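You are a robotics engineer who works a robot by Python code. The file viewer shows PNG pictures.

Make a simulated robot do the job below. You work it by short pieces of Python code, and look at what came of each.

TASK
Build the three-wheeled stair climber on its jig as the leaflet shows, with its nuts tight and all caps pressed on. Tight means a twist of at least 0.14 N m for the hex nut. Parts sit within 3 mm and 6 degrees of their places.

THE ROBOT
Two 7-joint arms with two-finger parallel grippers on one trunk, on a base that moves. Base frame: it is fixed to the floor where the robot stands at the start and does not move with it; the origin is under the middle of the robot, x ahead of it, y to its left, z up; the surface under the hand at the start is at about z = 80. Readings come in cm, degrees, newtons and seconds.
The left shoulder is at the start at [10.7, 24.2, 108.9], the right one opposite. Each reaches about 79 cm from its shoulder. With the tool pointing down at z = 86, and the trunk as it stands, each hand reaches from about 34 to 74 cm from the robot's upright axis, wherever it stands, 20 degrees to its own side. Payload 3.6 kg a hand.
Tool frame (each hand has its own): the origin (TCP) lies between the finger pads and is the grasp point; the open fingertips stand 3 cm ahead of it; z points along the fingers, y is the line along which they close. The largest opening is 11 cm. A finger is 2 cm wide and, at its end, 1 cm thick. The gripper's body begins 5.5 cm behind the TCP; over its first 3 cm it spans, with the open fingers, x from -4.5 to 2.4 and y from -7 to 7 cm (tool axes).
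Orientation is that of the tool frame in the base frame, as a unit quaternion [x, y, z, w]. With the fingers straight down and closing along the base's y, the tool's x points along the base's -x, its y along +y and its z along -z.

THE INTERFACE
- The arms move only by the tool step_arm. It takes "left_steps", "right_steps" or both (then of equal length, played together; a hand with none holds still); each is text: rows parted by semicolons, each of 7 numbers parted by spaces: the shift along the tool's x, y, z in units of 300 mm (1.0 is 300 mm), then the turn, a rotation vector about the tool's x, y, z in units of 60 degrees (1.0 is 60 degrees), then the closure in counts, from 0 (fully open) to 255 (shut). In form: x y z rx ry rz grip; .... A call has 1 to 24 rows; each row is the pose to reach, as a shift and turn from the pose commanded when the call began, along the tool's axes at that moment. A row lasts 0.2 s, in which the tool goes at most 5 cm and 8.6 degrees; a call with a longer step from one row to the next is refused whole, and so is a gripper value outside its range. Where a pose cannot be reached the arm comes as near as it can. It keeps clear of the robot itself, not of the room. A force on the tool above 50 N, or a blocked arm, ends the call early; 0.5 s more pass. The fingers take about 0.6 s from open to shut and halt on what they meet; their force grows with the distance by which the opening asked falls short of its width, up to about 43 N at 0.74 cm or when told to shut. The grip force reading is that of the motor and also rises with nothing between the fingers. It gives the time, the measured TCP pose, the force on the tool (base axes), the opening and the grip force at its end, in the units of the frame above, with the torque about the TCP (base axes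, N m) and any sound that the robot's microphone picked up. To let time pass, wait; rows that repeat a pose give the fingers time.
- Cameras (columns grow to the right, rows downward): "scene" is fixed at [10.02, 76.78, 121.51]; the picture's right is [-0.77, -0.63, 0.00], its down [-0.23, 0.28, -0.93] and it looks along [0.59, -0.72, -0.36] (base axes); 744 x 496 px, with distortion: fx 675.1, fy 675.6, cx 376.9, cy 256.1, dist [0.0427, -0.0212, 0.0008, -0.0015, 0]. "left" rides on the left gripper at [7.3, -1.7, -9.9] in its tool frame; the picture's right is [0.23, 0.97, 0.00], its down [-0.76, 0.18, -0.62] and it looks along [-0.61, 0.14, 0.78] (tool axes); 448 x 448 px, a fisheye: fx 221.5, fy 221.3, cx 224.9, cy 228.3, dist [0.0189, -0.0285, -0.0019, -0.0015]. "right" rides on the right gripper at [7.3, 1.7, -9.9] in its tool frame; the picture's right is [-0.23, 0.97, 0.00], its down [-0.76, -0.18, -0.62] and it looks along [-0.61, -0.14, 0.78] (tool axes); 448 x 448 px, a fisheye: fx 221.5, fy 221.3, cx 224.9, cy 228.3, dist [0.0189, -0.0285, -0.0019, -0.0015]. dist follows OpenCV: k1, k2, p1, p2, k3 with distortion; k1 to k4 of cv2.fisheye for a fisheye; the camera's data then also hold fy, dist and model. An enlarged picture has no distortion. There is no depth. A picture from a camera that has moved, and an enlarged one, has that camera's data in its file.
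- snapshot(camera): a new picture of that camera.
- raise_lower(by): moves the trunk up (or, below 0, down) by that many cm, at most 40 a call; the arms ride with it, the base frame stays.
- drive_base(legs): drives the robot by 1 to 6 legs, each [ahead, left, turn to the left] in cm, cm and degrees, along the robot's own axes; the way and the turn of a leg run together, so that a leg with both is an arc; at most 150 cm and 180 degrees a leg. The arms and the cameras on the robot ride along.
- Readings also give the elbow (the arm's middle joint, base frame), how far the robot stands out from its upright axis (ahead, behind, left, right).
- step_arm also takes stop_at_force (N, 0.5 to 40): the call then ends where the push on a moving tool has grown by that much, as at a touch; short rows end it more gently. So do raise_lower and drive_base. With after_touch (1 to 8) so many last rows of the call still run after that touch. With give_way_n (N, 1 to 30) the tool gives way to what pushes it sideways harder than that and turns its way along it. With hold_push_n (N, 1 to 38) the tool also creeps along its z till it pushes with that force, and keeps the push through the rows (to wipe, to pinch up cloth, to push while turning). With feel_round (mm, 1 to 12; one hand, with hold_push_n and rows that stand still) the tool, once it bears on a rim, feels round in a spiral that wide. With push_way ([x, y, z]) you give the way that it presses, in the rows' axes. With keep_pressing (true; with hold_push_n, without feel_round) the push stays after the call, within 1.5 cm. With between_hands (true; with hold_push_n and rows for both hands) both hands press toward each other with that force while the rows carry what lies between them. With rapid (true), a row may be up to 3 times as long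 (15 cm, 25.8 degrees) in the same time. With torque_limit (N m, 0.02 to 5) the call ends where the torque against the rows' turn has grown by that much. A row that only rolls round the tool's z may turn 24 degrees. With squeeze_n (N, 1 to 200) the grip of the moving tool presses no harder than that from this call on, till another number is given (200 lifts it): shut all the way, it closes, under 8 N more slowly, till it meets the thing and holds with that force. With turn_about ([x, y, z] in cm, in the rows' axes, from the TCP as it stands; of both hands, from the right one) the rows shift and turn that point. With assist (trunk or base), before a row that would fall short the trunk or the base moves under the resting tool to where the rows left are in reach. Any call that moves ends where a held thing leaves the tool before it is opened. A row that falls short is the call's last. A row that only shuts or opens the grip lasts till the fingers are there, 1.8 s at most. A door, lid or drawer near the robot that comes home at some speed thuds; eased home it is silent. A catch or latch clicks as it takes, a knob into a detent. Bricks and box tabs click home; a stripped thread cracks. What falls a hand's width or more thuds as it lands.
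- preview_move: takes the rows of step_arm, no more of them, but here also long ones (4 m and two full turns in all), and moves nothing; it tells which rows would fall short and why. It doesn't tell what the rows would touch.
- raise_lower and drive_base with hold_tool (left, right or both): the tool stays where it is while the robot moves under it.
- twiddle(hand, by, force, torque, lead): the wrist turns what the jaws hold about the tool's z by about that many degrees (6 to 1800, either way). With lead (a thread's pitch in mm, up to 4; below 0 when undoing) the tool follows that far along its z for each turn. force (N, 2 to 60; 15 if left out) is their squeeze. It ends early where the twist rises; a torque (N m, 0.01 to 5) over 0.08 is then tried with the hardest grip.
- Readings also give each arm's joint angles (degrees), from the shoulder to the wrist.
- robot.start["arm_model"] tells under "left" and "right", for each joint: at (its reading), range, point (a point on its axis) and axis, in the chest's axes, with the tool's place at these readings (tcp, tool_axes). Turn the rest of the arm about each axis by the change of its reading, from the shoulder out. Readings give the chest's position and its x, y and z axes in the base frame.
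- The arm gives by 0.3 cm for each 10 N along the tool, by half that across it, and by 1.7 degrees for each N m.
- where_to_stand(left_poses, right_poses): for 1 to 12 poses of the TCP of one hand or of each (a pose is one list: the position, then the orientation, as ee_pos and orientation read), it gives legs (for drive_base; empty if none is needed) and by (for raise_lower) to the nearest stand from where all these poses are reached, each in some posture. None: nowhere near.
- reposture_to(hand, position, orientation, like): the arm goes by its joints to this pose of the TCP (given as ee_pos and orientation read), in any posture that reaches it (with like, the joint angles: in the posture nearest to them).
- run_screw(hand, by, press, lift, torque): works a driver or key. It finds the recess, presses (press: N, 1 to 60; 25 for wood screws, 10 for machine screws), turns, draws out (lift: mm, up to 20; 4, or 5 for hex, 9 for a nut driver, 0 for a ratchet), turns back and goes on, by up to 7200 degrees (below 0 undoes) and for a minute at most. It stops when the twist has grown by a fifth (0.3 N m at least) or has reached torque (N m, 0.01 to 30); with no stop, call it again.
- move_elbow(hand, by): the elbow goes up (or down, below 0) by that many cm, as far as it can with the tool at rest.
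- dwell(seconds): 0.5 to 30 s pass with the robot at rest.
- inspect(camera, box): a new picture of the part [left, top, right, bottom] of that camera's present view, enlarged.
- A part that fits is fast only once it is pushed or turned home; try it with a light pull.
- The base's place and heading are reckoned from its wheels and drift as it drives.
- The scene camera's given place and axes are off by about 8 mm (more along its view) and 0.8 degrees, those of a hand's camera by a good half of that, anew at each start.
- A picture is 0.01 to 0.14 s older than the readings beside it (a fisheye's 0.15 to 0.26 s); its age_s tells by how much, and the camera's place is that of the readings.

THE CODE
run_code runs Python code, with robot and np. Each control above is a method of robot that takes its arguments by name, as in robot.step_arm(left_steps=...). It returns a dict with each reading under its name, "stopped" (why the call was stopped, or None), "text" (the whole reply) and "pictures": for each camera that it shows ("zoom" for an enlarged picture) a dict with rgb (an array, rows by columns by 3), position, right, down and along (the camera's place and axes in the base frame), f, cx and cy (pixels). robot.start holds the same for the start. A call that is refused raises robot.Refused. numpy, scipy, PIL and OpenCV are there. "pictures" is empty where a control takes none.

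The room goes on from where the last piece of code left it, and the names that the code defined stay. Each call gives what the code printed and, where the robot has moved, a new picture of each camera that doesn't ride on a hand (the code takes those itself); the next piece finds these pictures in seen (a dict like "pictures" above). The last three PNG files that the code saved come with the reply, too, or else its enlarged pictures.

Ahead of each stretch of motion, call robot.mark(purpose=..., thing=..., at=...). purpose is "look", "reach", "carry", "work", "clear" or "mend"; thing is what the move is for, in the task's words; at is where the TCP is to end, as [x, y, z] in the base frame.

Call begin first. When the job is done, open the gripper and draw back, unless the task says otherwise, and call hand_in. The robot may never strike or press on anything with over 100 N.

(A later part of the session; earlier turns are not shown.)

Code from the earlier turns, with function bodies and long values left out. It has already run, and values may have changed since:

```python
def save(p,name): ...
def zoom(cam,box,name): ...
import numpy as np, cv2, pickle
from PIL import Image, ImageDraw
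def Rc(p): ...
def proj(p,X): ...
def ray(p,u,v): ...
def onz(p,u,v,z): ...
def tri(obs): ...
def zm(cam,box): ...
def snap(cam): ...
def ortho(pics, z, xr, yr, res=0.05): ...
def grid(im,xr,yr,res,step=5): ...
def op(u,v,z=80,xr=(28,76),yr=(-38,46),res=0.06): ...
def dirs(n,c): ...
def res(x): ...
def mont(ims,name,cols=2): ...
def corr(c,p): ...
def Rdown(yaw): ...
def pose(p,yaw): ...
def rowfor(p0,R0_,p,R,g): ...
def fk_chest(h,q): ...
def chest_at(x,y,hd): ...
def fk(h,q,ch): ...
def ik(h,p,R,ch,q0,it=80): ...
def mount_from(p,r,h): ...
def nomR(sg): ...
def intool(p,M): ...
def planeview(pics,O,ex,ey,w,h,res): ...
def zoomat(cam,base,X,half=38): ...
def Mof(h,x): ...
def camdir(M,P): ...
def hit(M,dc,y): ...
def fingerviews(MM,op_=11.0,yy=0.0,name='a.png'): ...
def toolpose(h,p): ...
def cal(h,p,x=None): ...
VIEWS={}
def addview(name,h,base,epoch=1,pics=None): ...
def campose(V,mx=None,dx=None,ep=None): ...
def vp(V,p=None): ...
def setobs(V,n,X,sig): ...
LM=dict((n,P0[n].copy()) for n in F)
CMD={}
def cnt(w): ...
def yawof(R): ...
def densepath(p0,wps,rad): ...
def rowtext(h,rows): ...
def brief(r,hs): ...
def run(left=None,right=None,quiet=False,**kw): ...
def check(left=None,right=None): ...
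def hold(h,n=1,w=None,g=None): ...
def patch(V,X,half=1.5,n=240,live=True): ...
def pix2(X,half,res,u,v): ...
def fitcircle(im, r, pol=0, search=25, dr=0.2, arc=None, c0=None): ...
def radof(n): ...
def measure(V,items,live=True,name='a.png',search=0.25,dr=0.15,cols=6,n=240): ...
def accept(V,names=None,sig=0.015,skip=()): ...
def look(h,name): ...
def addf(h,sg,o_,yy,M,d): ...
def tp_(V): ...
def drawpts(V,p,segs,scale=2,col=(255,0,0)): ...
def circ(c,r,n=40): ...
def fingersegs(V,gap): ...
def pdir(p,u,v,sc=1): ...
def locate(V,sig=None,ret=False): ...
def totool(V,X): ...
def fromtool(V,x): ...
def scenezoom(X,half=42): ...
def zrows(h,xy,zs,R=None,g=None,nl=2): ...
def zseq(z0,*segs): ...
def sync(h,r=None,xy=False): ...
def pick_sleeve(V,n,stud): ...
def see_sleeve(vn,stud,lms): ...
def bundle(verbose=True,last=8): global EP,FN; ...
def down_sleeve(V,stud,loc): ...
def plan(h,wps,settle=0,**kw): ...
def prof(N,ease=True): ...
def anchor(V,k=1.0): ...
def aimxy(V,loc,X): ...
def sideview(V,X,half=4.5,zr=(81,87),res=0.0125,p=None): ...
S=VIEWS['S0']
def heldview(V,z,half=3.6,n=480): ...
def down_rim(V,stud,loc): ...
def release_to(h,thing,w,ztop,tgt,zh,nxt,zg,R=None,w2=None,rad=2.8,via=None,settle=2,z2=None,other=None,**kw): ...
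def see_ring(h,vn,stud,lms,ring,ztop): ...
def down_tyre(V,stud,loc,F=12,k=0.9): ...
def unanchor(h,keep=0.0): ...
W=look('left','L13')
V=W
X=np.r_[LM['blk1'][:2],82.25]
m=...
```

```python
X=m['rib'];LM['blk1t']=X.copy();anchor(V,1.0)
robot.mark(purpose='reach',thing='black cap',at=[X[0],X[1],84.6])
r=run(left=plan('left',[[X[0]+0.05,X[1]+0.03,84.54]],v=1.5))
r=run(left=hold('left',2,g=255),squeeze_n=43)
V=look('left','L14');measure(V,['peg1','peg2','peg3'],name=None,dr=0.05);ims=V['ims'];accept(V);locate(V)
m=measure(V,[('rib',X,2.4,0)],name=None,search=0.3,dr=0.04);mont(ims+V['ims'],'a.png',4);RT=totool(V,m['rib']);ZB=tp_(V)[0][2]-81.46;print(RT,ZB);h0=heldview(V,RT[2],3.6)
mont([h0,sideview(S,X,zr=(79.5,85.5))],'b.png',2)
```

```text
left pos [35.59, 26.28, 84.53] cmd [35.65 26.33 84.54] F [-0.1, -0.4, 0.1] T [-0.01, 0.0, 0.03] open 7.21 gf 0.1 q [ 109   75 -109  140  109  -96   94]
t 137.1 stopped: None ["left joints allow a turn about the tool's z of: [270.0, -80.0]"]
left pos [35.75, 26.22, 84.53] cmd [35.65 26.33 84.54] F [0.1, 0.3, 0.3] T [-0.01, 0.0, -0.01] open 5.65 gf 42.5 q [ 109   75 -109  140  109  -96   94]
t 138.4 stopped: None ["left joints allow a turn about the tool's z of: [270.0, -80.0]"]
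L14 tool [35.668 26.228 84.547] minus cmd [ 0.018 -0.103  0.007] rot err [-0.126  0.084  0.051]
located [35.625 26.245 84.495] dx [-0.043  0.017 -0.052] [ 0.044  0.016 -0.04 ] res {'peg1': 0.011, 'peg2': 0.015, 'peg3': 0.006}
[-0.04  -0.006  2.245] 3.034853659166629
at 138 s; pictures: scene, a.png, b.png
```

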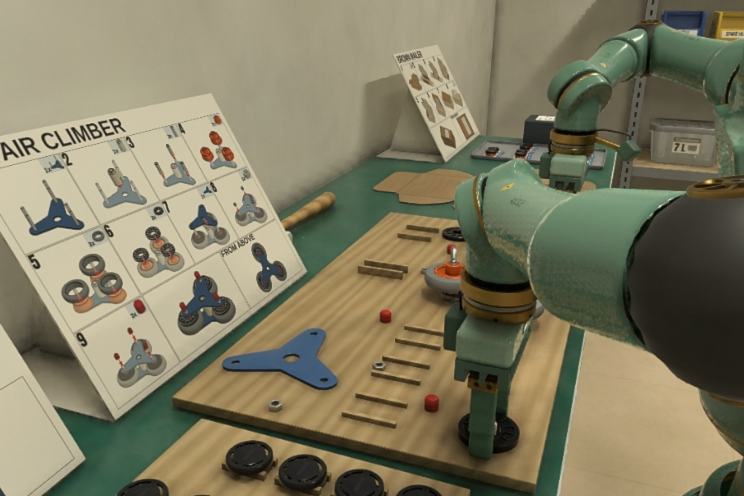

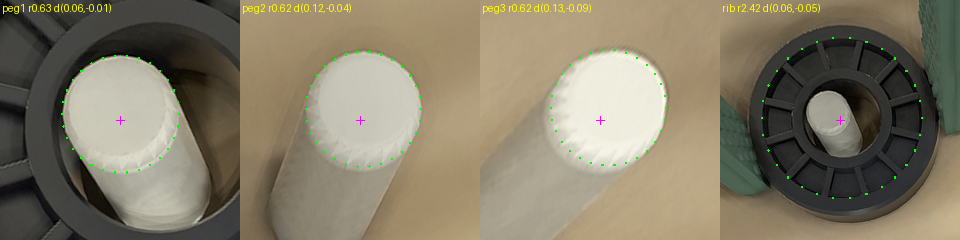

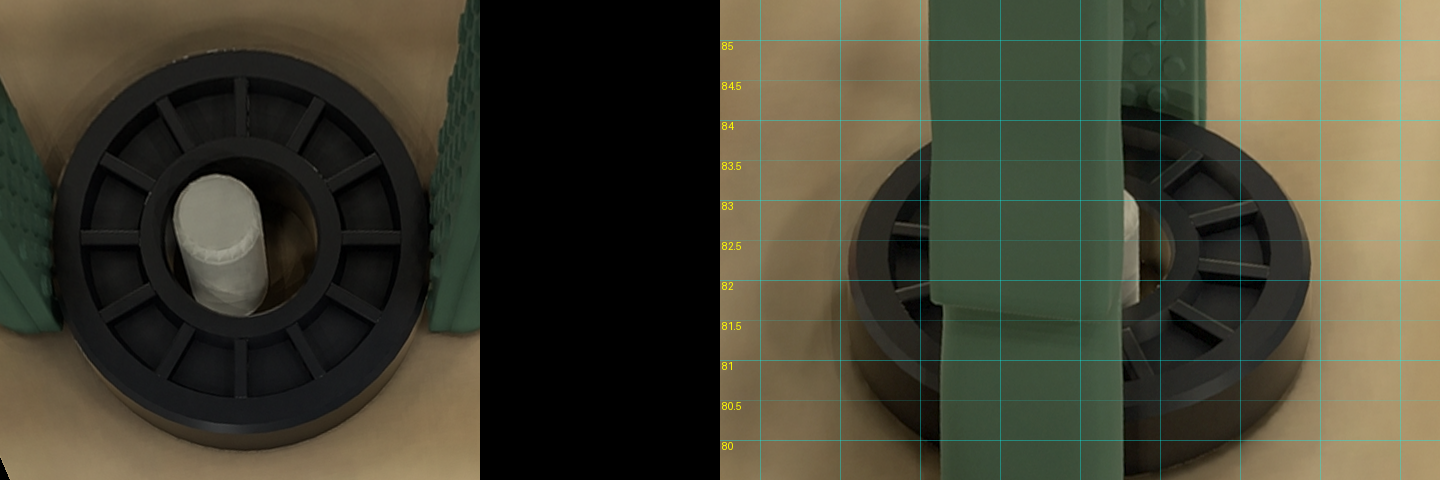

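```python
unanchor('left',0.3);p=CMD['left'][0];C_=LM['tipC']+[0.1,0,0]
robot.mark(purpose='carry',thing='black cap',at=[C_[0],C_[1],88.5])
r=run(left=plan('left',[[p[0],p[1],93.5],[C_[0],C_[1],96],[C_[0],C_[1],90.6]],R=0,rs=(0.15,0.8),rad=3.2,v=3.5,settle=2))
V,RT2=see_ring('left','L15','tipC',['tipB','peg3','peg2','nut2'],2.4,RT[2])
h1=heldview(V,RT[2],3.6);mont([h0,h1],'b.png',2)
save(scenezoom([49.5,0,85],55),'c.png')
```

```text
left pos [45.01, 4.08, 90.7] cmd [44.99  4.16 90.6 ] F [-0.3, -0.4, 0.0] T [0.01, 0.02, -0.01] open 5.65 gf 43.4 q [ 116   22 -101  124  124  -94  110]
t 141.7 stopped: None ["left joints allow a turn about the tool's z of: [320.0, -120.0]"]
L15 tool [44.996  4.053 90.677] minus cmd [ 0.008 -0.105  0.077] rot err [ 0.001 -0.25   0.077]
ring in tool [-0.045 -0.     2.245] stud in tool [0.028 0.123 1.701]
at 142 s; pictures: scene, a.png, b.png, c.png
```

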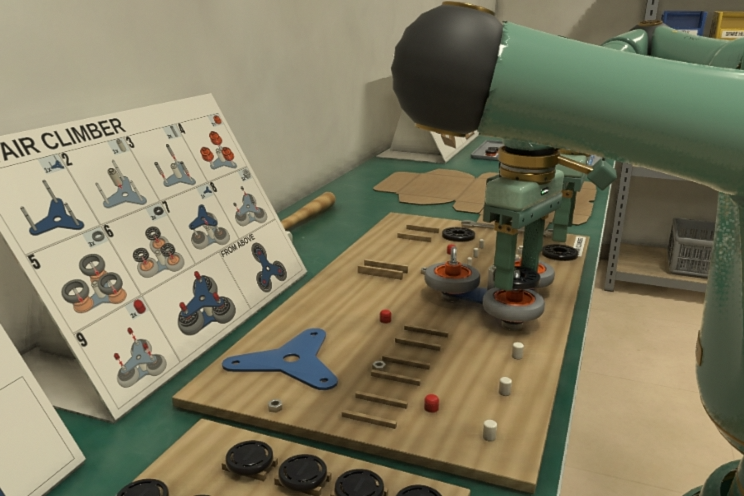

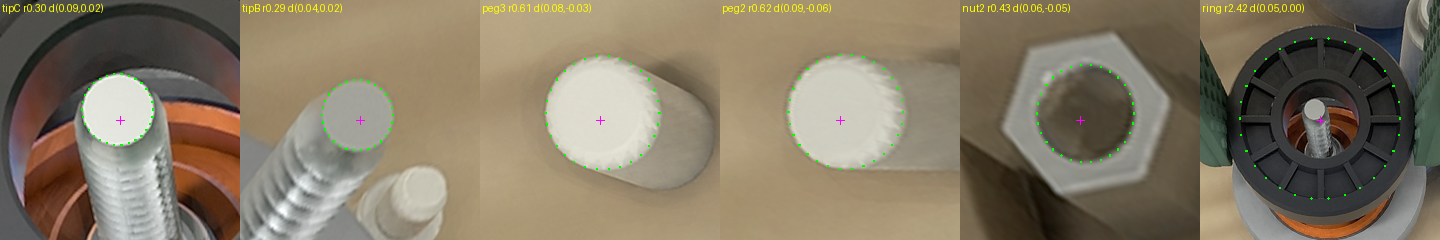

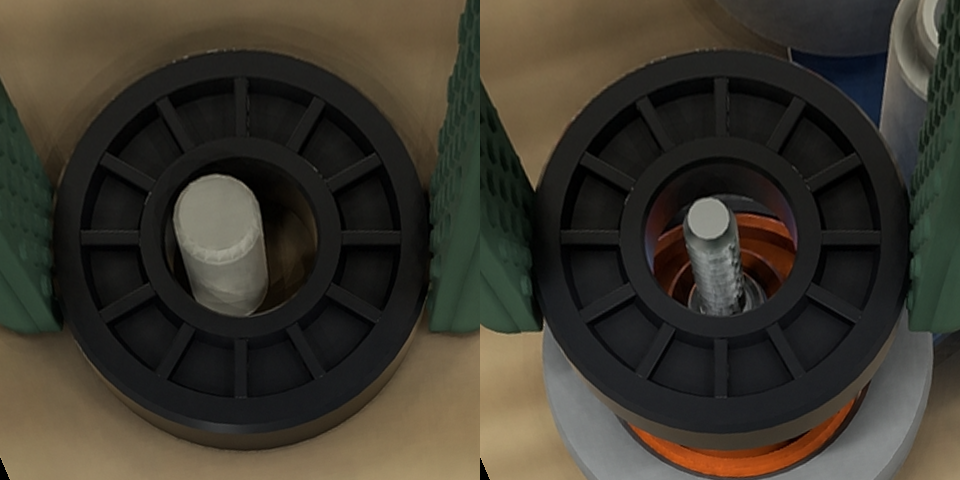

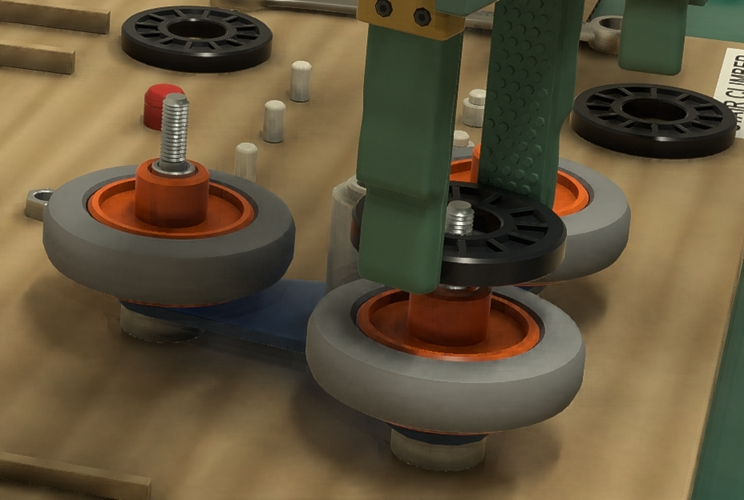

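```python
accept(V);locate(V)
def down_cap(V,stud,loc,F=12,k=0.85,over=0.35):
    h=V['h'];anchor(V,k);xy=aimxy(V,loc,LM[stud]);print('shift',xy-CMD[h][0][:2])
    zp=LM['base_c'][2]+0.06;zt=zp+3.9+loc[2];zs=zp+2.7+loc[2]
    rows=zrows(h,xy,zseq(CMD[h][0][2],(zt+0.2,0.35),(zs-over,0.17)));print('boss top at',zt,'seat',zs,len(rows))
    r=run(**{h:rows},stop_at_force=F)
    W=look(h,'tmp');mont([heldview(W,loc[2]-0.8,4.6,500),scenezoom(LM[stud]-[0,0,3])],'a.png',2);return r
r=down_cap(V,'tipC',[-0.03,0.0,3.05])
```

```text
located [44.916  4.051 90.709] dx [-0.08  -0.002  0.033] [0.042 0.029 0.014] res {'tipC': 0.031, 'tipB': 0.012, 'peg3': 0.008, 'peg2': 0.013, 'nut2': 0.003}
shift [-0.081  0.088]
boss top at 89.73156421358661 seat 88.5315642135866 14
left pos [44.97, 4.11, 88.48] cmd [44.85  4.16 88.18] F [-1.0, 1.0, 11.4] T [0.07, 0.05, -0.03] open 5.65 gf 43.1 q [ 113   22 -103  124  120  -92  110]
t 144.7 stopped: None ["left joints allow a turn about the tool's z of: [320.0, -120.0]", 'heard: snap']
tmp tool [44.938  4.145 88.463] minus cmd [ 0.092 -0.011  0.281] rot err [ 0.003 -0.163  0.09 ]
at 145 s; pictures: scene, a.png
```

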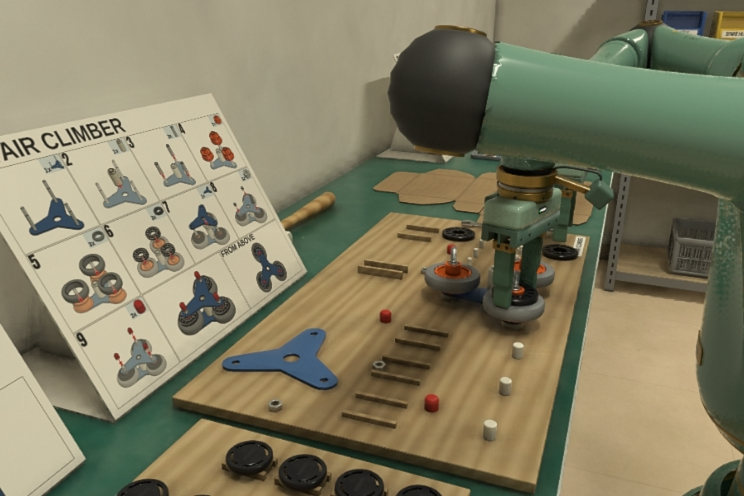

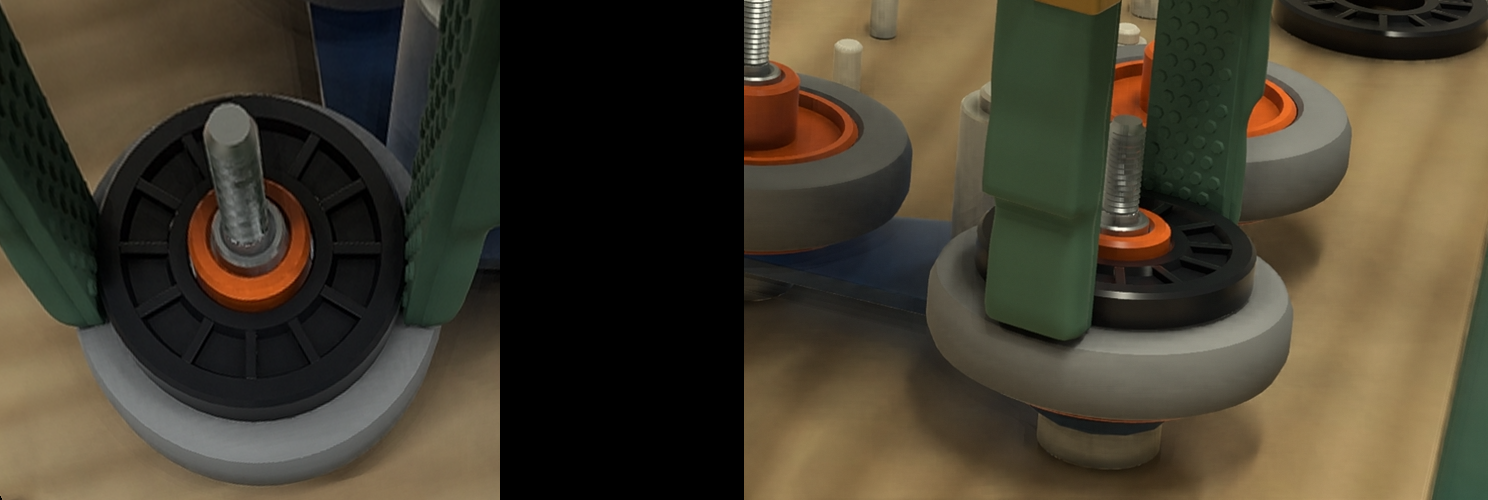

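```python
unanchor('left',0.3);p=CMD['left'][0]
u1=(LM['tp_1']-LM['tp_c'])[:2];YT=np.degrees(np.arctan2(u1[1],u1[0]));u1/=np.linalg.norm(u1);G_=LM['tp_c'][:2]+2.6*u1;print(YT,G_)
V=VIEWS['R22'];m=measure(V,[('rib',np.r_[LM['blk2'][:2],82.25],2.4,0)],name=None,search=0.3,dr=0.04);X=m['rib'];print(X,tp_(V)[0])
robot.mark(purpose='clear',thing='black cap',at=[p[0],p[1],95.3])
run(left=hold('left',1,w=7.2),quiet=True)
rl=plan('left',[[p[0],p[1],95.3],[G_[0],G_[1],94],[G_[0],G_[1],88.3]],R=YT,w=6.2,rad=2.6,rs=(0.15,0.85),gs=(0.35,0.85),settle=1)
anchor(V,0.9)
rr=hold('right',6)+plan('right',[[X[0],X[1],84.55]],v=1.5)
robot.mark(purpose='reach',thing='black cap',at=[X[0],X[1],84.55])
r=run(left=rl,right=rr)
r=run(right=hold('right',2,g=255),squeeze_n=43)
V=look('right','R23')
m=measure(V,[('rib',X,2.4,0)],name='a.png',search=0.3,dr=0.04,n=360);RT=totool(V,m['rib']);ZB=tp_(V)[0][2]-81.46;print(RT,ZB);h0=heldview(V,RT[2],3.6)
```

```text
49.40791562264345 [61.662 30.278]
[ 51.121 -23.66   82.25 ] [ 51.078 -23.705  88.197]
left pos [61.75, 30.44, 88.21] cmd [61.66 30.28 88.3 ] F [-0.1, 0.0, -0.1] T [0.02, -0.02, -0.03] open 6.24 gf 0.1 q [ 110   36 -106   74  128  -96   98]
right pos [51.23, -23.65, 84.33] cmd [ 51.12 -23.66  84.55] F [0.8, 0.1, 0.0] T [0.01, 0.01, 0.0] open 7.27 gf 0.0 q [ 111   61 -112  140 -128   92 -128]
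t 148.9 stopped: None ["left joints allow a turn about the tool's z of: [290.0, -90.0]", "right joints allow a turn about the tool's z of: [330.0, -50.0]"]
right pos [51.23, -23.66, 84.33] cmd [ 51.12 -23.66  84.55] F [0.3, 0.6, 0.6] T [0.01, -0.01, -0.03] open 5.59 gf 43.2 q [ 111   61 -112  140 -128   92 -128]
t 149.7 stopped: None ["right joints allow a turn about the tool's z of: [330.0, -50.0]"]
R23 tool [ 51.135 -23.685  84.345] minus cmd [ 0.014 -0.025 -0.205] rot err [-0.017  0.089  0.267]
[0.101 0.016 2.095] 2.8852415271664995
at 150 s; pictures: scene, a.png
```

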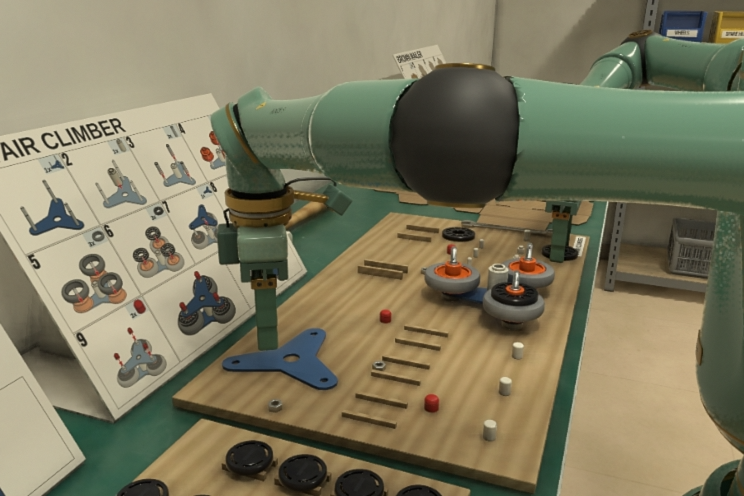

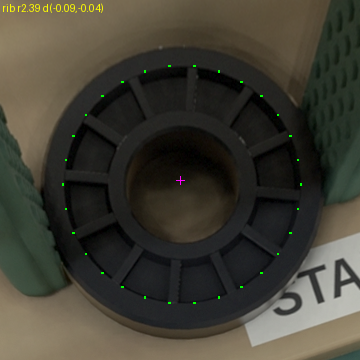

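```python
unanchor('right');p=CMD['right'][0];B_=LM['tipB']+[0.08,0,0]
robot.mark(purpose='carry',thing='black cap',at=[B_[0],B_[1],88.4])
r=run(right=plan('right',[[p[0],p[1],93.5],[B_[0],B_[1],96],[B_[0],B_[1],90.5]],R=30,rs=(0.15,0.8),rad=3.2,v=3.5,settle=2))
V,RT2=see_ring('right','R24','tipB',['tipC','peg3','peg2'],2.4,2.14)
h1=heldview(V,RT[2],3.6);mont([h0,h1],'b.png',2)
save(scenezoom(LM['tipB']-[0,0,2]),'c.png')
```

```text
right pos [48.27, -6.2, 90.54] cmd [48.38 -6.01 90.5 ] F [0.2, -0.2, 0.3] T [-0.01, -0.01, 0.0] open 5.59 gf 43.1 q [ 114   24 -100  124 -115   96 -123]
t 152.6 stopped: None ["right joints allow a turn about the tool's z of: [330.0, -50.0]"]
R24 tool [48.194 -6.169 90.45 ] minus cmd [-0.184 -0.154 -0.05 ] rot err [-0.073 -0.068  0.179]
ring in tool [-0.215 -0.125  2.14 ] stud in tool [0.056 0.078 1.459]
at 153 s; pictures: scene, a.png, b.png, c.png
```

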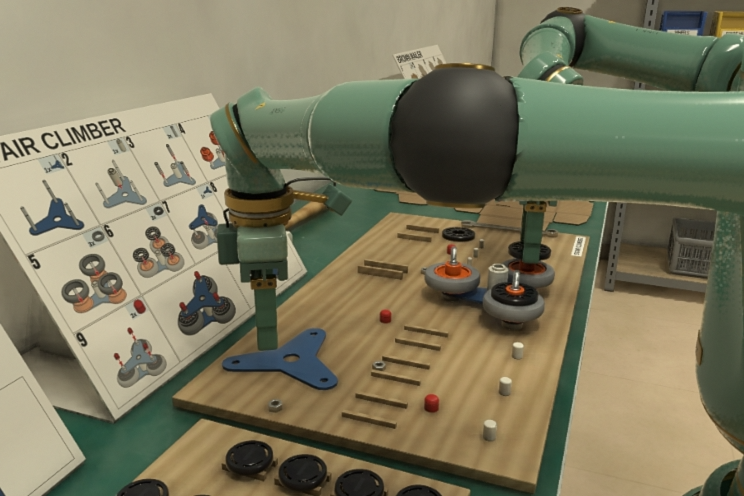

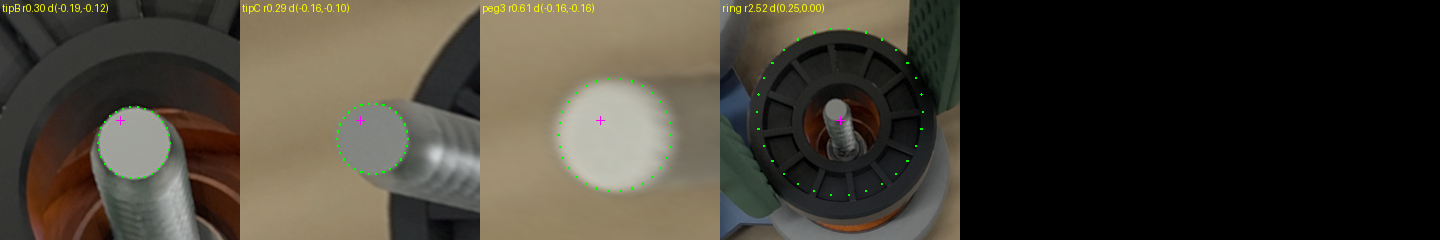

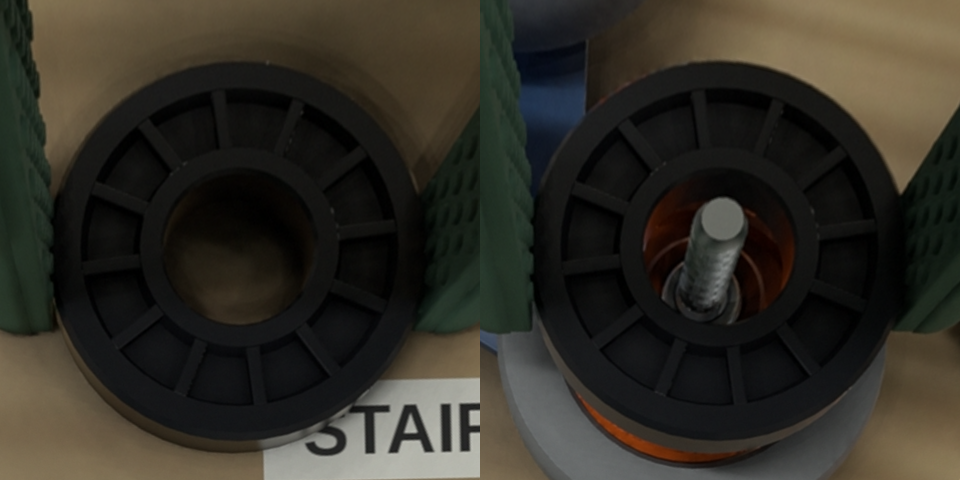

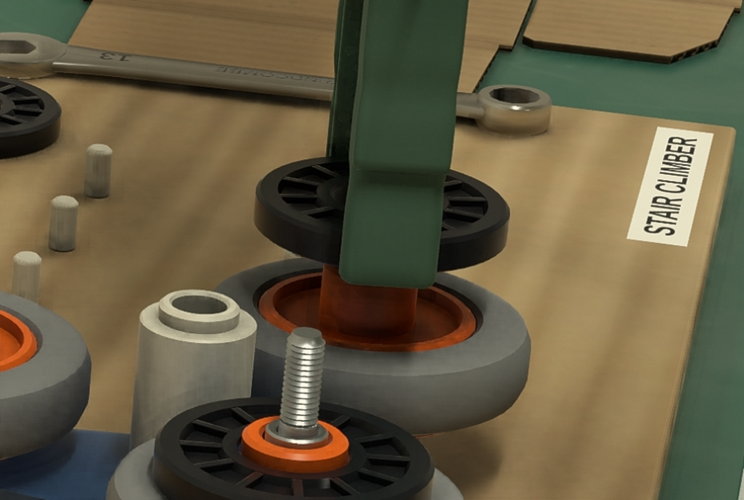

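```python
accept(V);V['ps']=1.5;locate(V)
r=down_cap(V,'tipB',[0.08,0.01,2.95],F=16,k=0.9,over=0.42)
```

```text
located [48.345 -6.074 90.479] dx [0.152 0.096 0.029] [ 0.023 -0.008 -0.021] res {'tipB': 0.023, 'tipC': 0.02, 'peg3': 0.014}
shift [0.019 0.087]
boss top at 89.63156421358661 seat 88.43156421358661 13
right pos [48.37, -5.96, 88.55] cmd [48.37 -5.98 88.01] F [1.6, -0.1, 10.5] T [-0.04, -0.04, -0.01] open 5.59 gf 42.8 q [ 112   23 -102  124 -117   94 -122]
t 155.5 stopped: None ["right joints allow a turn about the tool's z of: [320.0, -50.0]", 'heard: snap']
tmp tool [48.272 -5.939 88.519] minus cmd [-0.096  0.041  0.508] rot err [ 0.011 -0.132  0.206]
at 156 s; pictures: scene, a.png
```

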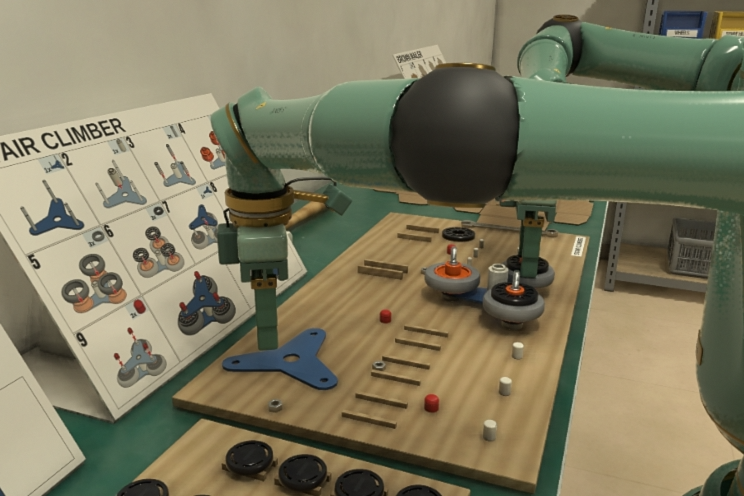

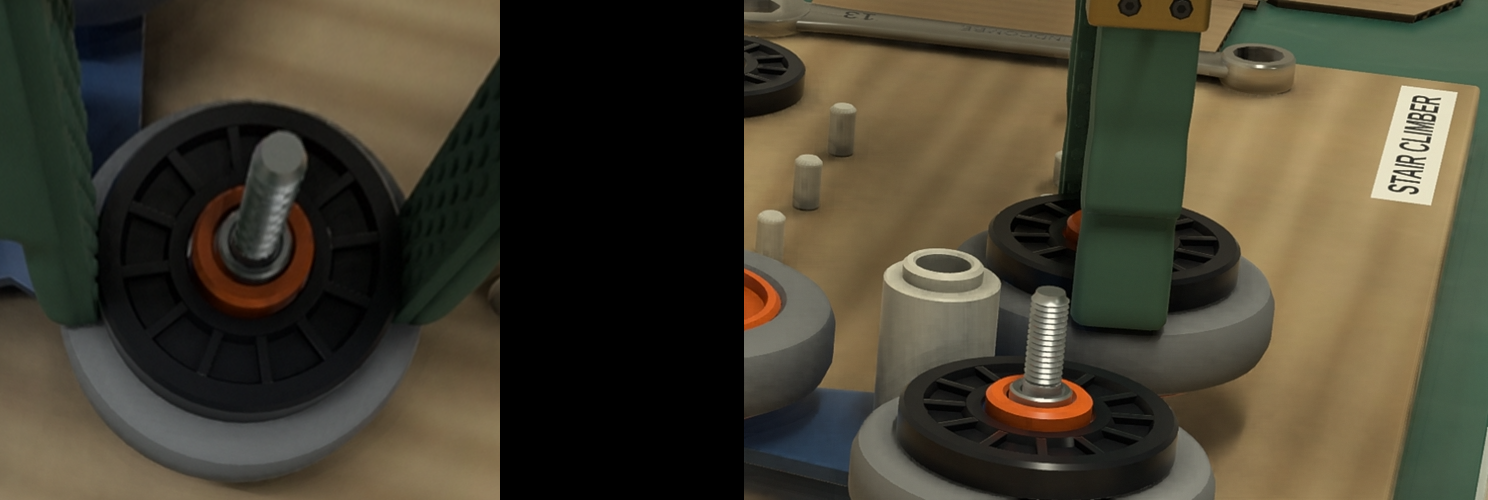

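```python
unanchor('right')
X=LM['blk3']
r=release_to('right','black cap',7.0,95.3,X,88.3,'black cap',84.6,R=-8,z2=94)
def foot(V,X,w,z=82.2):
    t,R_=tp_(V);segs=[]
    for sg in(-1,1):
        P=np.array([[-1,w/2,0],[-1,w/2+1.3,0],[1,w/2+1.3,0],[1,w/2,0],[-1,w/2,0]],float)*[1,sg,1];Q=np.r_[X[:2],0]+P@R_.T;Q[:,2]=z;segs.append(Q)
    return drawpts(V,V['base'],segs)
V=look('right','R25')
m=measure(V,[('rib',np.r_[X[:2],82.25],2.4,0),'blk3','nut3'],name='a.png',search=0.2,dr=0.03,n=300);print(m)
foot(V,X,7.0).save('b.png')
```

```text
right pos [68.61, -20.46, 88.6] cmd [ 68.41 -20.52  88.3 ] F [-0.5, 0.6, 1.2] T [0.02, 0.0, 0.01] open 7.01 gf 0.0 q [ 114   48 -107  101 -114   95 -133]
t 159.9 stopped: None ["right joints allow a turn about the tool's z of: [330.0, -40.0]"]
R25 tool [ 68.573 -20.449  88.511] minus cmd [0.161 0.068 0.211] rot err [-0.049 -0.148  0.518]
{'rib': array([ 68.508, -20.511,  82.25 ]), 'blk3': array([ 68.492, -20.497,  82.266]), 'nut3': array([63.288, -2.934, 82.115])}
at 160 s; pictures: scene, a.png, b.png
```

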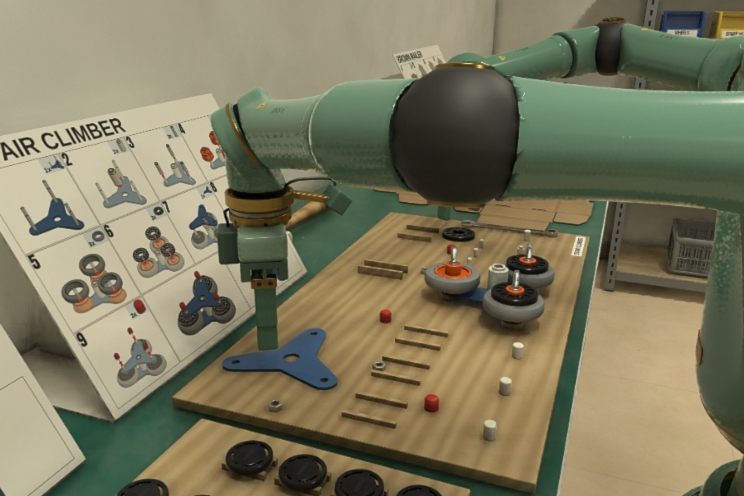

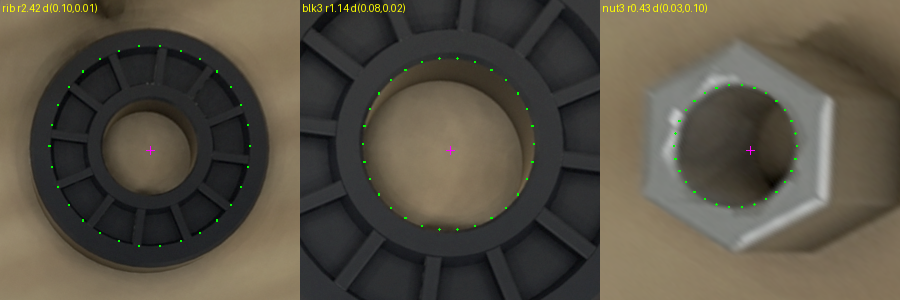

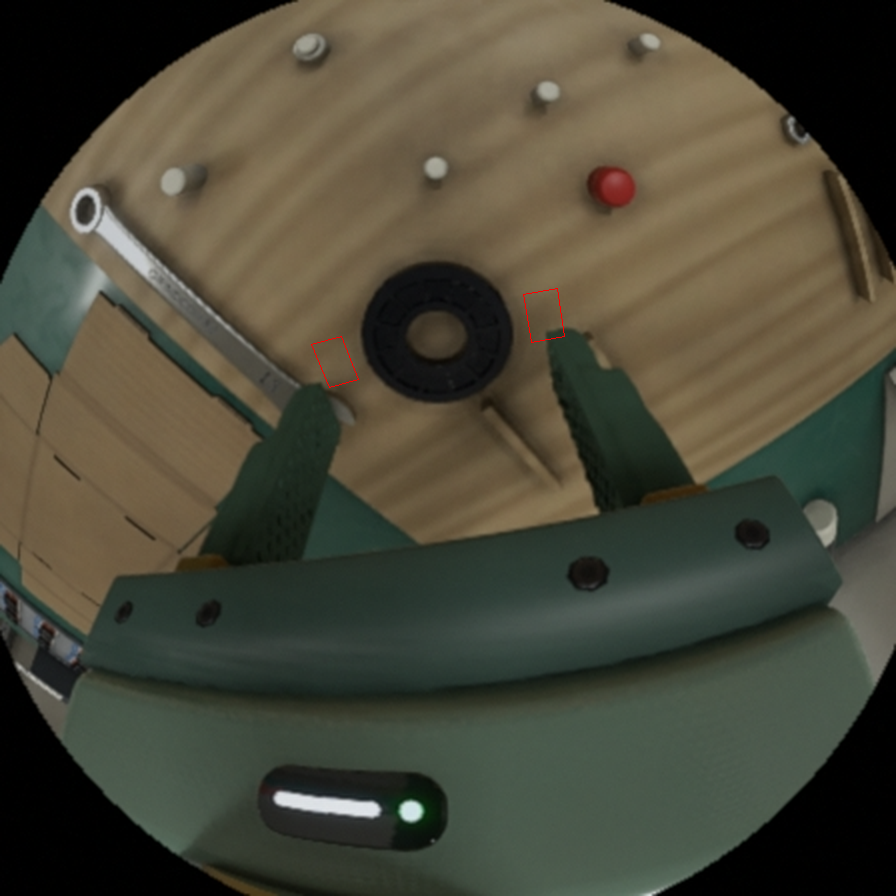

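```python
accept(V,['blk3','nut3']);locate(V);X=np.r_[LM['blk3'][:2],82.25];anchor(V,0.35)
r=run(right=plan('right',[[X[0],X[1],84.58]],v=1.5,R=-13,w=6.55,rs=(0,0.5),gs=(0,0.2)))
r=run(right=hold('right',2,g=255),squeeze_n=43)
V=look('right','R26')
m=measure(V,[('rib',X,2.4,0)],name='c.png',search=0.2,dr=0.03,n=360);RT=totool(V,m['rib']);ZB=tp_(V)[0][2]-81.46;print(RT,ZB);h0=heldview(V,RT[2],3.6)
unanchor('right');p=CMD['right'][0];A_=LM['tipA']
robot.mark(purpose='carry',thing='black cap',at=[A_[0],A_[1],88.5])
r=run(right=plan('right',[[p[0],p[1],93],[A_[0],A_[1],96],[A_[0],A_[1],90.6]],R=10,rs=(0.15,0.8),rad=3.2,v=3.5,settle=2))
V,RT2=see_ring('right','R27','tipA',['tipB','tipC','peg3'],2.4,RT[2])
h1=heldview(V,RT[2],3.6);mont([h0,h1],'b.png',2)
```

```text
located [ 68.534 -20.479  88.448] dx [-0.039 -0.03  -0.063] [-0.025  0.005 -0.032] res {'blk3': 0.014, 'nut3': 0.009}
right pos [68.43, -20.56, 84.61] cmd [ 68.41 -20.52  84.58] F [0.0, 0.0, -1.2] T [-0.01, -0.01, -0.01] open 6.51 gf 0.0 q [ 108   48 -107  100 -116   91 -125]
t 161.3 stopped: None ["right joints allow a turn about the tool's z of: [320.0, -50.0]"]
right pos [68.28, -20.61, 84.7] cmd [ 68.41 -20.52  84.58] F [0.4, 0.0, -0.7] T [0.01, -0.02, -0.01] open 5.58 gf 42.6 q [ 108   48 -107  101 -116   91 -125]
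t 162.1 stopped: None ["right joints allow a turn about the tool's z of: [320.0, -50.0]"]
R26 tool [ 68.285 -20.544  84.62 ] minus cmd [-0.127 -0.026  0.04 ] rot err [ 0.121 -0.23   0.404]
[-0.092  0.012  2.371] 3.160488124469694
right pos [55.25, 2.0, 90.54] cmd [55.4   2.03 90.6 ] F [0.8, 0.7, 0.4] T [-0.02, 0.01, -0.01] open 5.58 gf 42.6 q [ 113   12 -100   98 -112   97 -118]
t 165.4 stopped: None ["right joints allow a turn about the tool's z of: [320.0, -50.0]"]
R27 tool [55.207  2.073 90.628] minus cmd [-0.196  0.047  0.028] rot err [-0.1   -0.071  0.118]
ring in tool [-0.087  0.015  2.371] stud in tool [-0.187 -0.031  1.644]
at 165 s; pictures: scene, c.png, a.png, b.png
```

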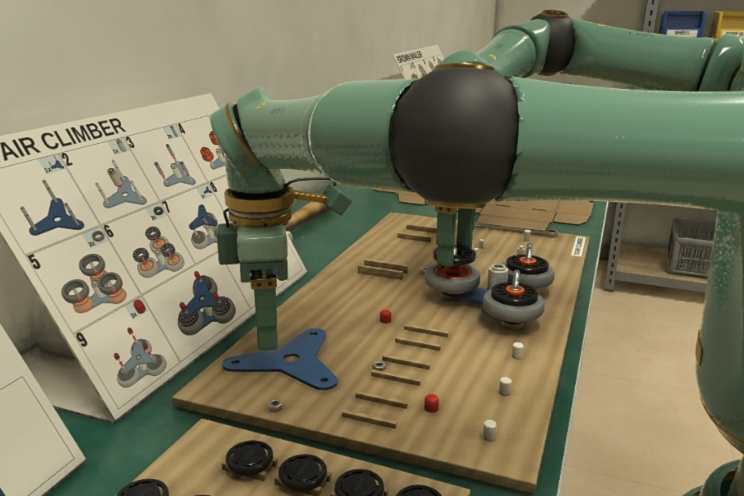

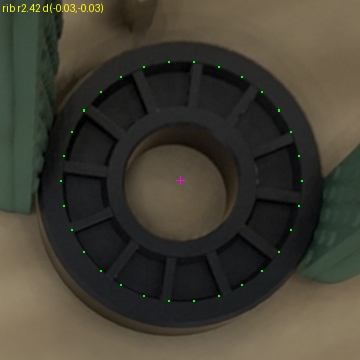

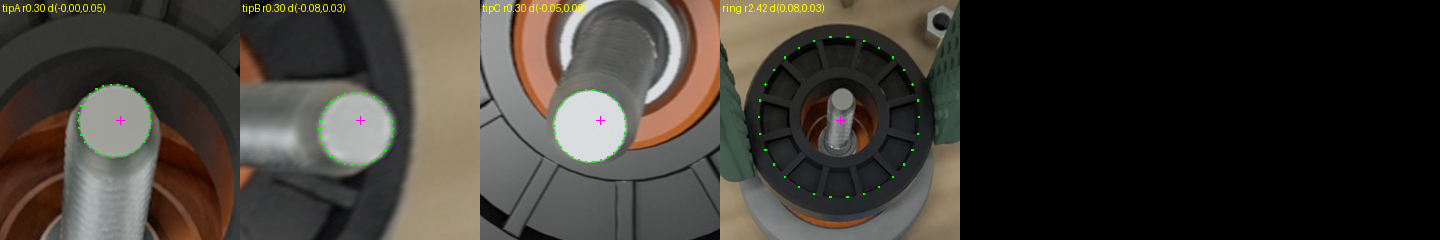

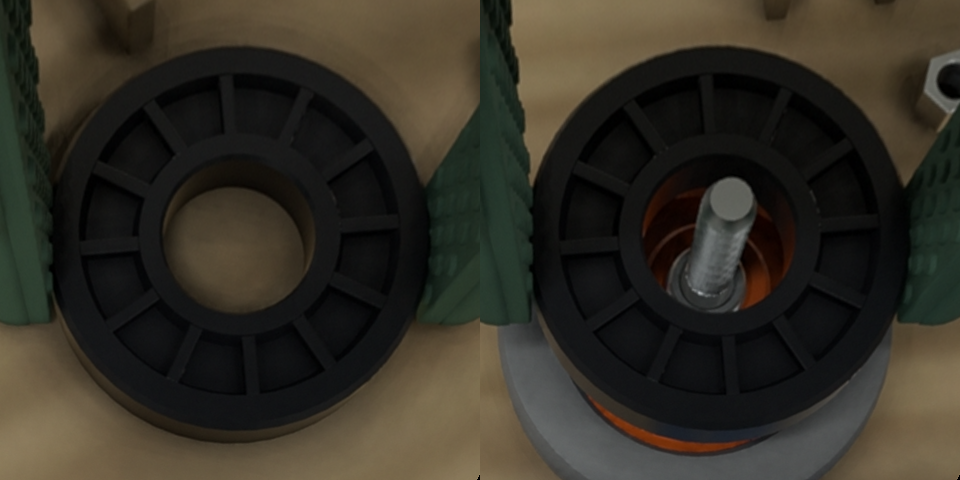

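```python
accept(V);locate(V)
r=down_cap(V,'tipA',[-0.06,0.015,3.12],F=16,k=0.85,over=0.42)
```

```text
located [55.25   2.019 90.587] dx [ 0.043 -0.053 -0.04 ] [-0.004 -0.002  0.089] res {'tipA': 0.012, 'tipB': 0.019, 'tipC': 0.011}
shift [ 0.07  -0.014]
boss top at 89.80156421358662 seat 88.60156421358661 13
right pos [55.49, 1.98, 88.52] cmd [55.34  2.01 88.18] F [-0.9, -0.4, 7.0] T [0.0, 0.02, 0.02] open 5.58 gf 42.8 q [ 111   12 -101   97 -113   95 -117]
t 168.2 stopped: None ["right joints allow a turn about the tool's z of: [310.0, -50.0]", 'heard: snap']
tmp tool [55.394  1.976 88.539] minus cmd [ 0.051 -0.03   0.357] rot err [ 0.004 -0.08   0.076]
at 168 s; pictures: scene, a.png
```

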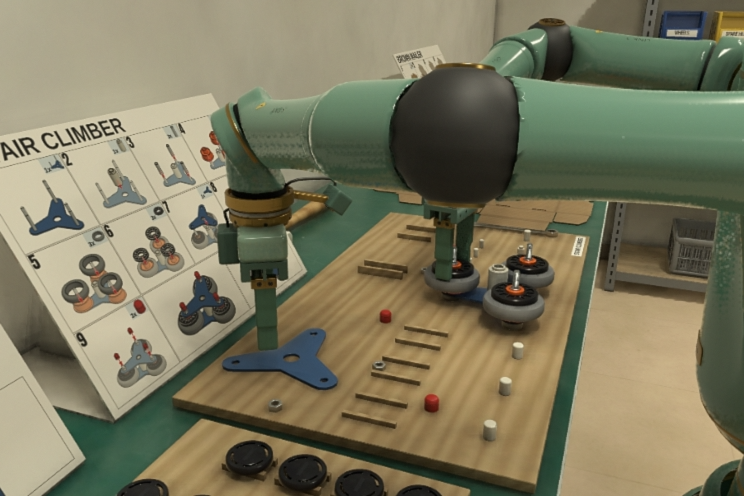

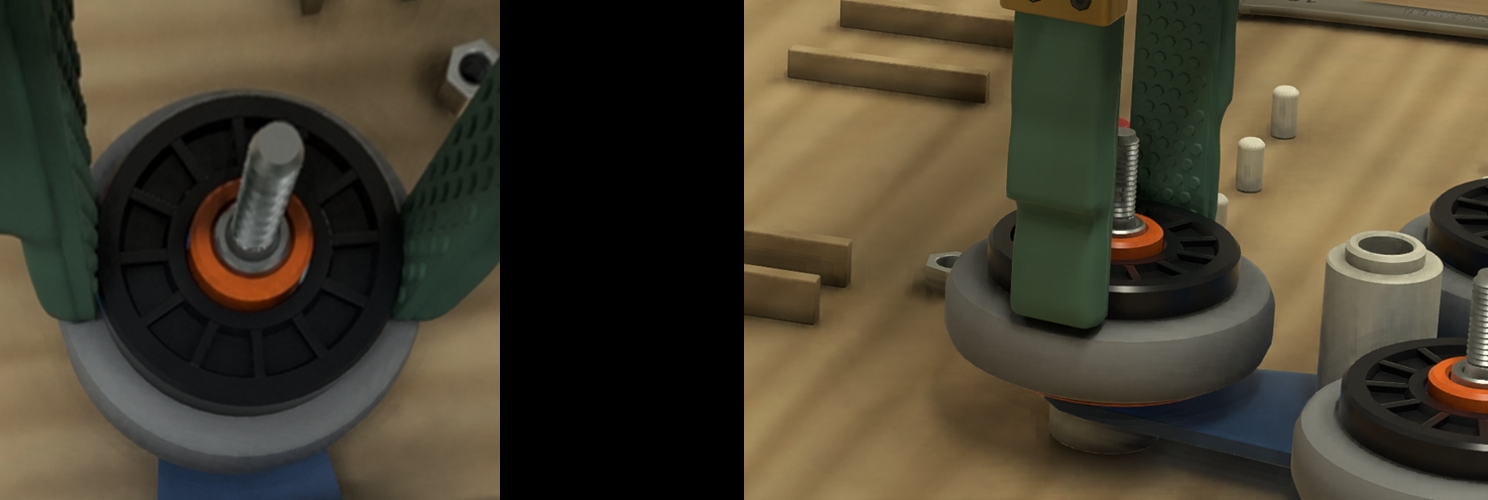

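```python
V=look('left','L16')
measure(V,['tp_c','tp_1','tp_2','tp_3','nut1','nut2'],name='a.png',search=0.3,dr=0.05);accept(V)
for v in('R2','R4','R6','R7','R8','R11','L1','R1'): pass
SD=bundle(last=14)
for n in ['tipA','tipB','tipC','base_c','nut1','nut2','nut3','tp_c','tp_1','tp_2','tp_3']: print(n,LM[n],SD[n])
c=LM['tp_c'];u1=(LM['tp_1']-c)[:2];u1/=np.linalg.norm(u1);v1=np.array([-u1[1],u1[0]])
b=vp(V);pics=[zoomat('left',b,c+np.r_[du*u1+dv*v1,0],60) for du,dv in((0,0),(4,0),(-2,4.5),(-2,-4.5))]
im=planeview([vp(V,p) for p in pics],c+np.r_[9*u1+9*v1,0.05],np.r_[-v1,0],np.r_[-u1,0],900,750,0.02)
I=Image.fromarray(im);d=ImageDraw.Draw(I,'RGBA')
for k in range(0,900,50): d.line([(k,0),(k,750)],fill=(0,255,255,60));d.line([(0,k),(900,k)],fill=(0,255,255,60));d.text((2,k),'%g'%(9-k*.02),fill='yellow');d.text((k,2),'%g'%(9-k*.02),fill='yellow')
I.save('b.png')
```

```text
L16 tool [61.619 30.294 88.298] minus cmd [-0.043  0.017 -0.002] rot err [-0.038  0.072 -0.007]
cost 124.0 EP [-0.008  0.095  0.002] FN [0.98  0.1   2.996 0.335] fing rms 0.26 tobs [0.004 0.019 0.017 0.018 0.011 0.038]
left [0.363 0.45  0.266] [-0.431  0.253  0.142] sd [0.029 0.017 0.045] [0.052 0.062 0.045]
right [-0.852  0.24   0.616] [-0.044  0.125  0.246] sd [0.028 0.015 0.047] [0.05  0.068 0.044]
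scene [ 0.779 -1.582 -1.14 ] [-0.425  0.762 -0.69 ] sd [0.122 0.105 0.098] [0.056 0.073 0.078]
R20 dx [ 0.114 -0.002  0.037] [0.048 0.021 0.113] rms 0.011 worst tipB 0.013
L8 dx [ 0.038  0.008 -0.034] [-0.024 -0.016 -0.022] rms 0.008 worst peg1 0.009
L9 dx [ 0.078  0.004 -0.07 ] [-0.009 -0.008  0.023] rms 0.009 worst tipC 0.015
L10 dx [ 0.009 -0.004 -0.016] [-0.011 -0.013 -0.027] rms 0.002 worst tp_2 0.003
L11 dx [-0.024 -0.024 -0.029] [-0.023 -0.001  0.021] rms 0.015 worst tp_2 0.015
L12 dx [-0.122  0.121  0.006] [0.019 0.014 0.068] rms 0.009 worst tipA 0.012
L13 dx [-0.032 -0.062 -0.005] [-0.039 -0.001  0.037] rms 0.007 worst peg3 0.008
R22 dx [0.003 0.001 0.001] [ 0.    -0.001  0.   ] rms 0.000 worst blk2 0.0
L14 dx [-0.016  0.002 -0.02 ] [ 0.045  0.016 -0.053] rms 0.009 worst peg1 0.012
L15 dx [-0.073 -0.008  0.061] [0.044 0.036 0.009] rms 0.010 worst tipC 0.018
R24 dx [0.157 0.102 0.03 ] [ 0.033 -0.015 -0.022] rms 0.008 worst tipC 0.01
R25 dx [-0.038 -0.025 -0.051] [-0.021  0.005 -0.023] rms 0.006 worst blk3 0.007
R27 dx [ 0.039 -0.059 -0.031] [-0.002  0.002  0.066] rms 0.009 worst tipB 0.013
L16 dx [ 0.042  0.036 -0.02 ] [-0.022 -0.017 -0.033] rms 0.009 worst nut2 0.016
tipA [55.413  2.011 89.   ] [0.026 0.015 0.047]
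tipB [48.301 -6.018 88.997] [0.025 0.016 0.048]
tipC [44.904  4.16  88.999] [0.025 0.015 0.047]
base_c [49.534  0.061 82.735] [0.026 0.017 0.055]
nut1 [54.388 36.05  82.122] [0.037 0.035 0.06 ]
nut2 [51.141 23.395 82.135] [0.03  0.022 0.051]
nut3 [63.267 -3.039 82.133] [0.03  0.021 0.054]
tp_c [59.977 28.283 81.83 ] [0.034 0.028 0.059]
tp_1 [64.013 32.984 81.831] [0.04  0.034 0.064]
tp_2 [62.022 22.438 81.839] [0.033 0.023 0.056]
tp_3 [53.888 29.425 81.837] [0.034 0.028 0.057]
at 168 s; pictures: a.png, b.png
```

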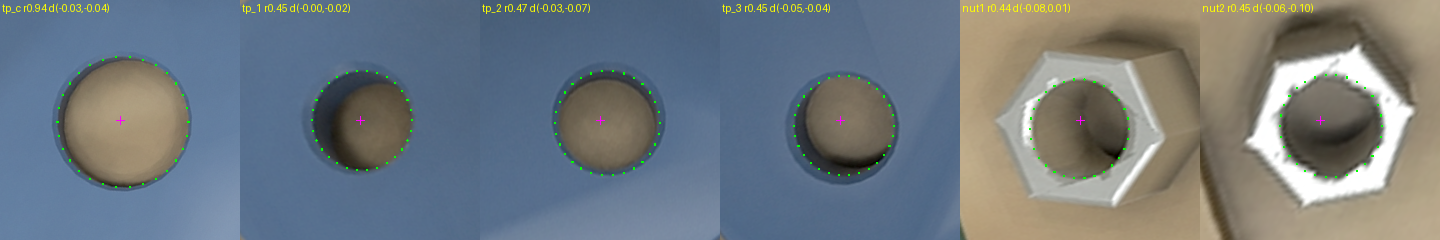

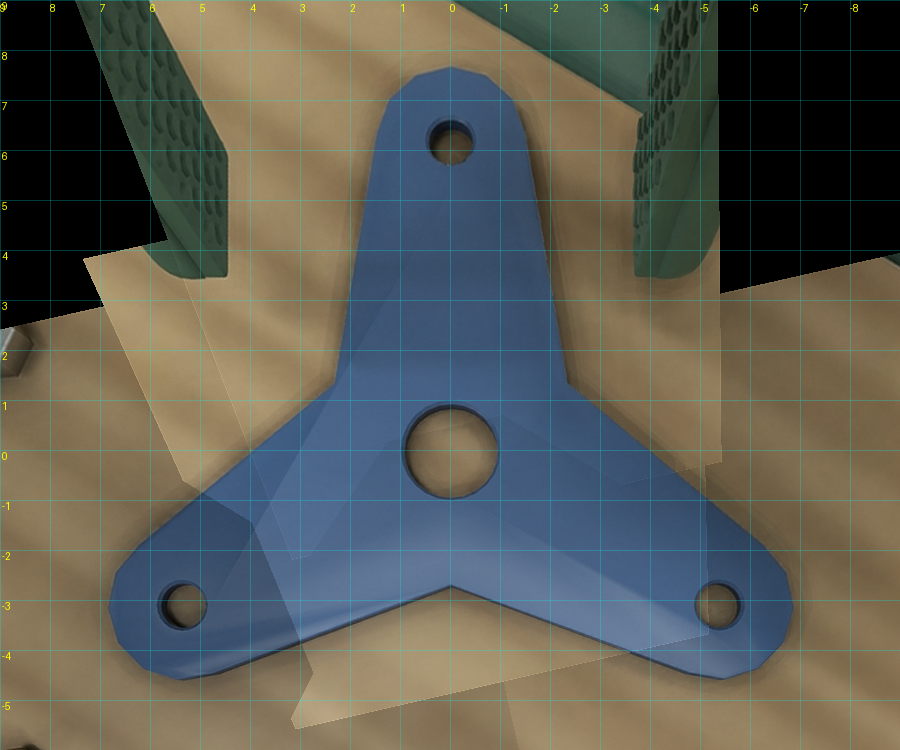

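```python
unanchor('right');p=CMD['right'][0]
robot.mark(purpose='clear',thing='black cap',at=[66,-19,96])
run(right=hold('right',1,w=7.0),quiet=True)
rr=plan('right',[[p[0],p[1],95.5],[66,-19,96]],R=0,w=2.8,rad=2.8,rs=(0.25,1),gs=(0.4,1))
G_=c[:2]+2.5*u1;YT=float(np.degrees(np.arctan2(u1[1],u1[0])));anchor(V,0.8)
rl=hold('left',5)+plan('left',[[G_[0],G_[1],85.0]],R=YT,v=1.5,w=5.8)
robot.mark(purpose='reach',thing='top plate',at=[G_[0],G_[1],84.45])
r=run(left=rl,right=rr)
r=run(left=zrows('left',G_,zseq(85.0,(84.25,0.11))),stop_at_force=2.5)
```

```text
left pos [61.46, 30.2, 85.05] cmd [61.61 30.18 85.  ] F [0.6, 0.1, -0.2] T [-0.02, 0.0, 0.0] open 5.85 gf 0.0 q [ 107   35 -106   74  124  -93   97]
right pos [66.0, -18.89, 96.08] cmd [ 66. -19.  96.] F [0.1, -0.9, 0.0] T [-0.02, 0.01, -0.02] open 2.75 gf 0.0 q [ 124   47 -107  105 -109  103 -140]
t 172.1 stopped: None ["left joints allow a turn about the tool's z of: [280.0, -90.0]", "right joints allow a turn about the tool's z of: [340.0, -30.0]"]
left pos [61.64, 30.14, 84.58] cmd [61.61 30.18 84.52] F [-0.5, 0.0, 0.5] T [0.04, 0.01, -0.01] open 5.85 gf 0.0 q [ 106   35 -106   73  124  -92   96]
t 174.1 stopped: stopped in row 7 (left hand): the force on the tool changed by as much as was asked; the commanded pose now lies on the row's line, as far along as the tool got ["left joints allow a turn about the tool's z of: [280.0, -90.0]", "stopped in row 7 (left hand): the force on the tool changed by as much as was asked; the commanded pose now lies on the row's line, as far along as the tool got"]
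at 174 s; pictures: scene
```

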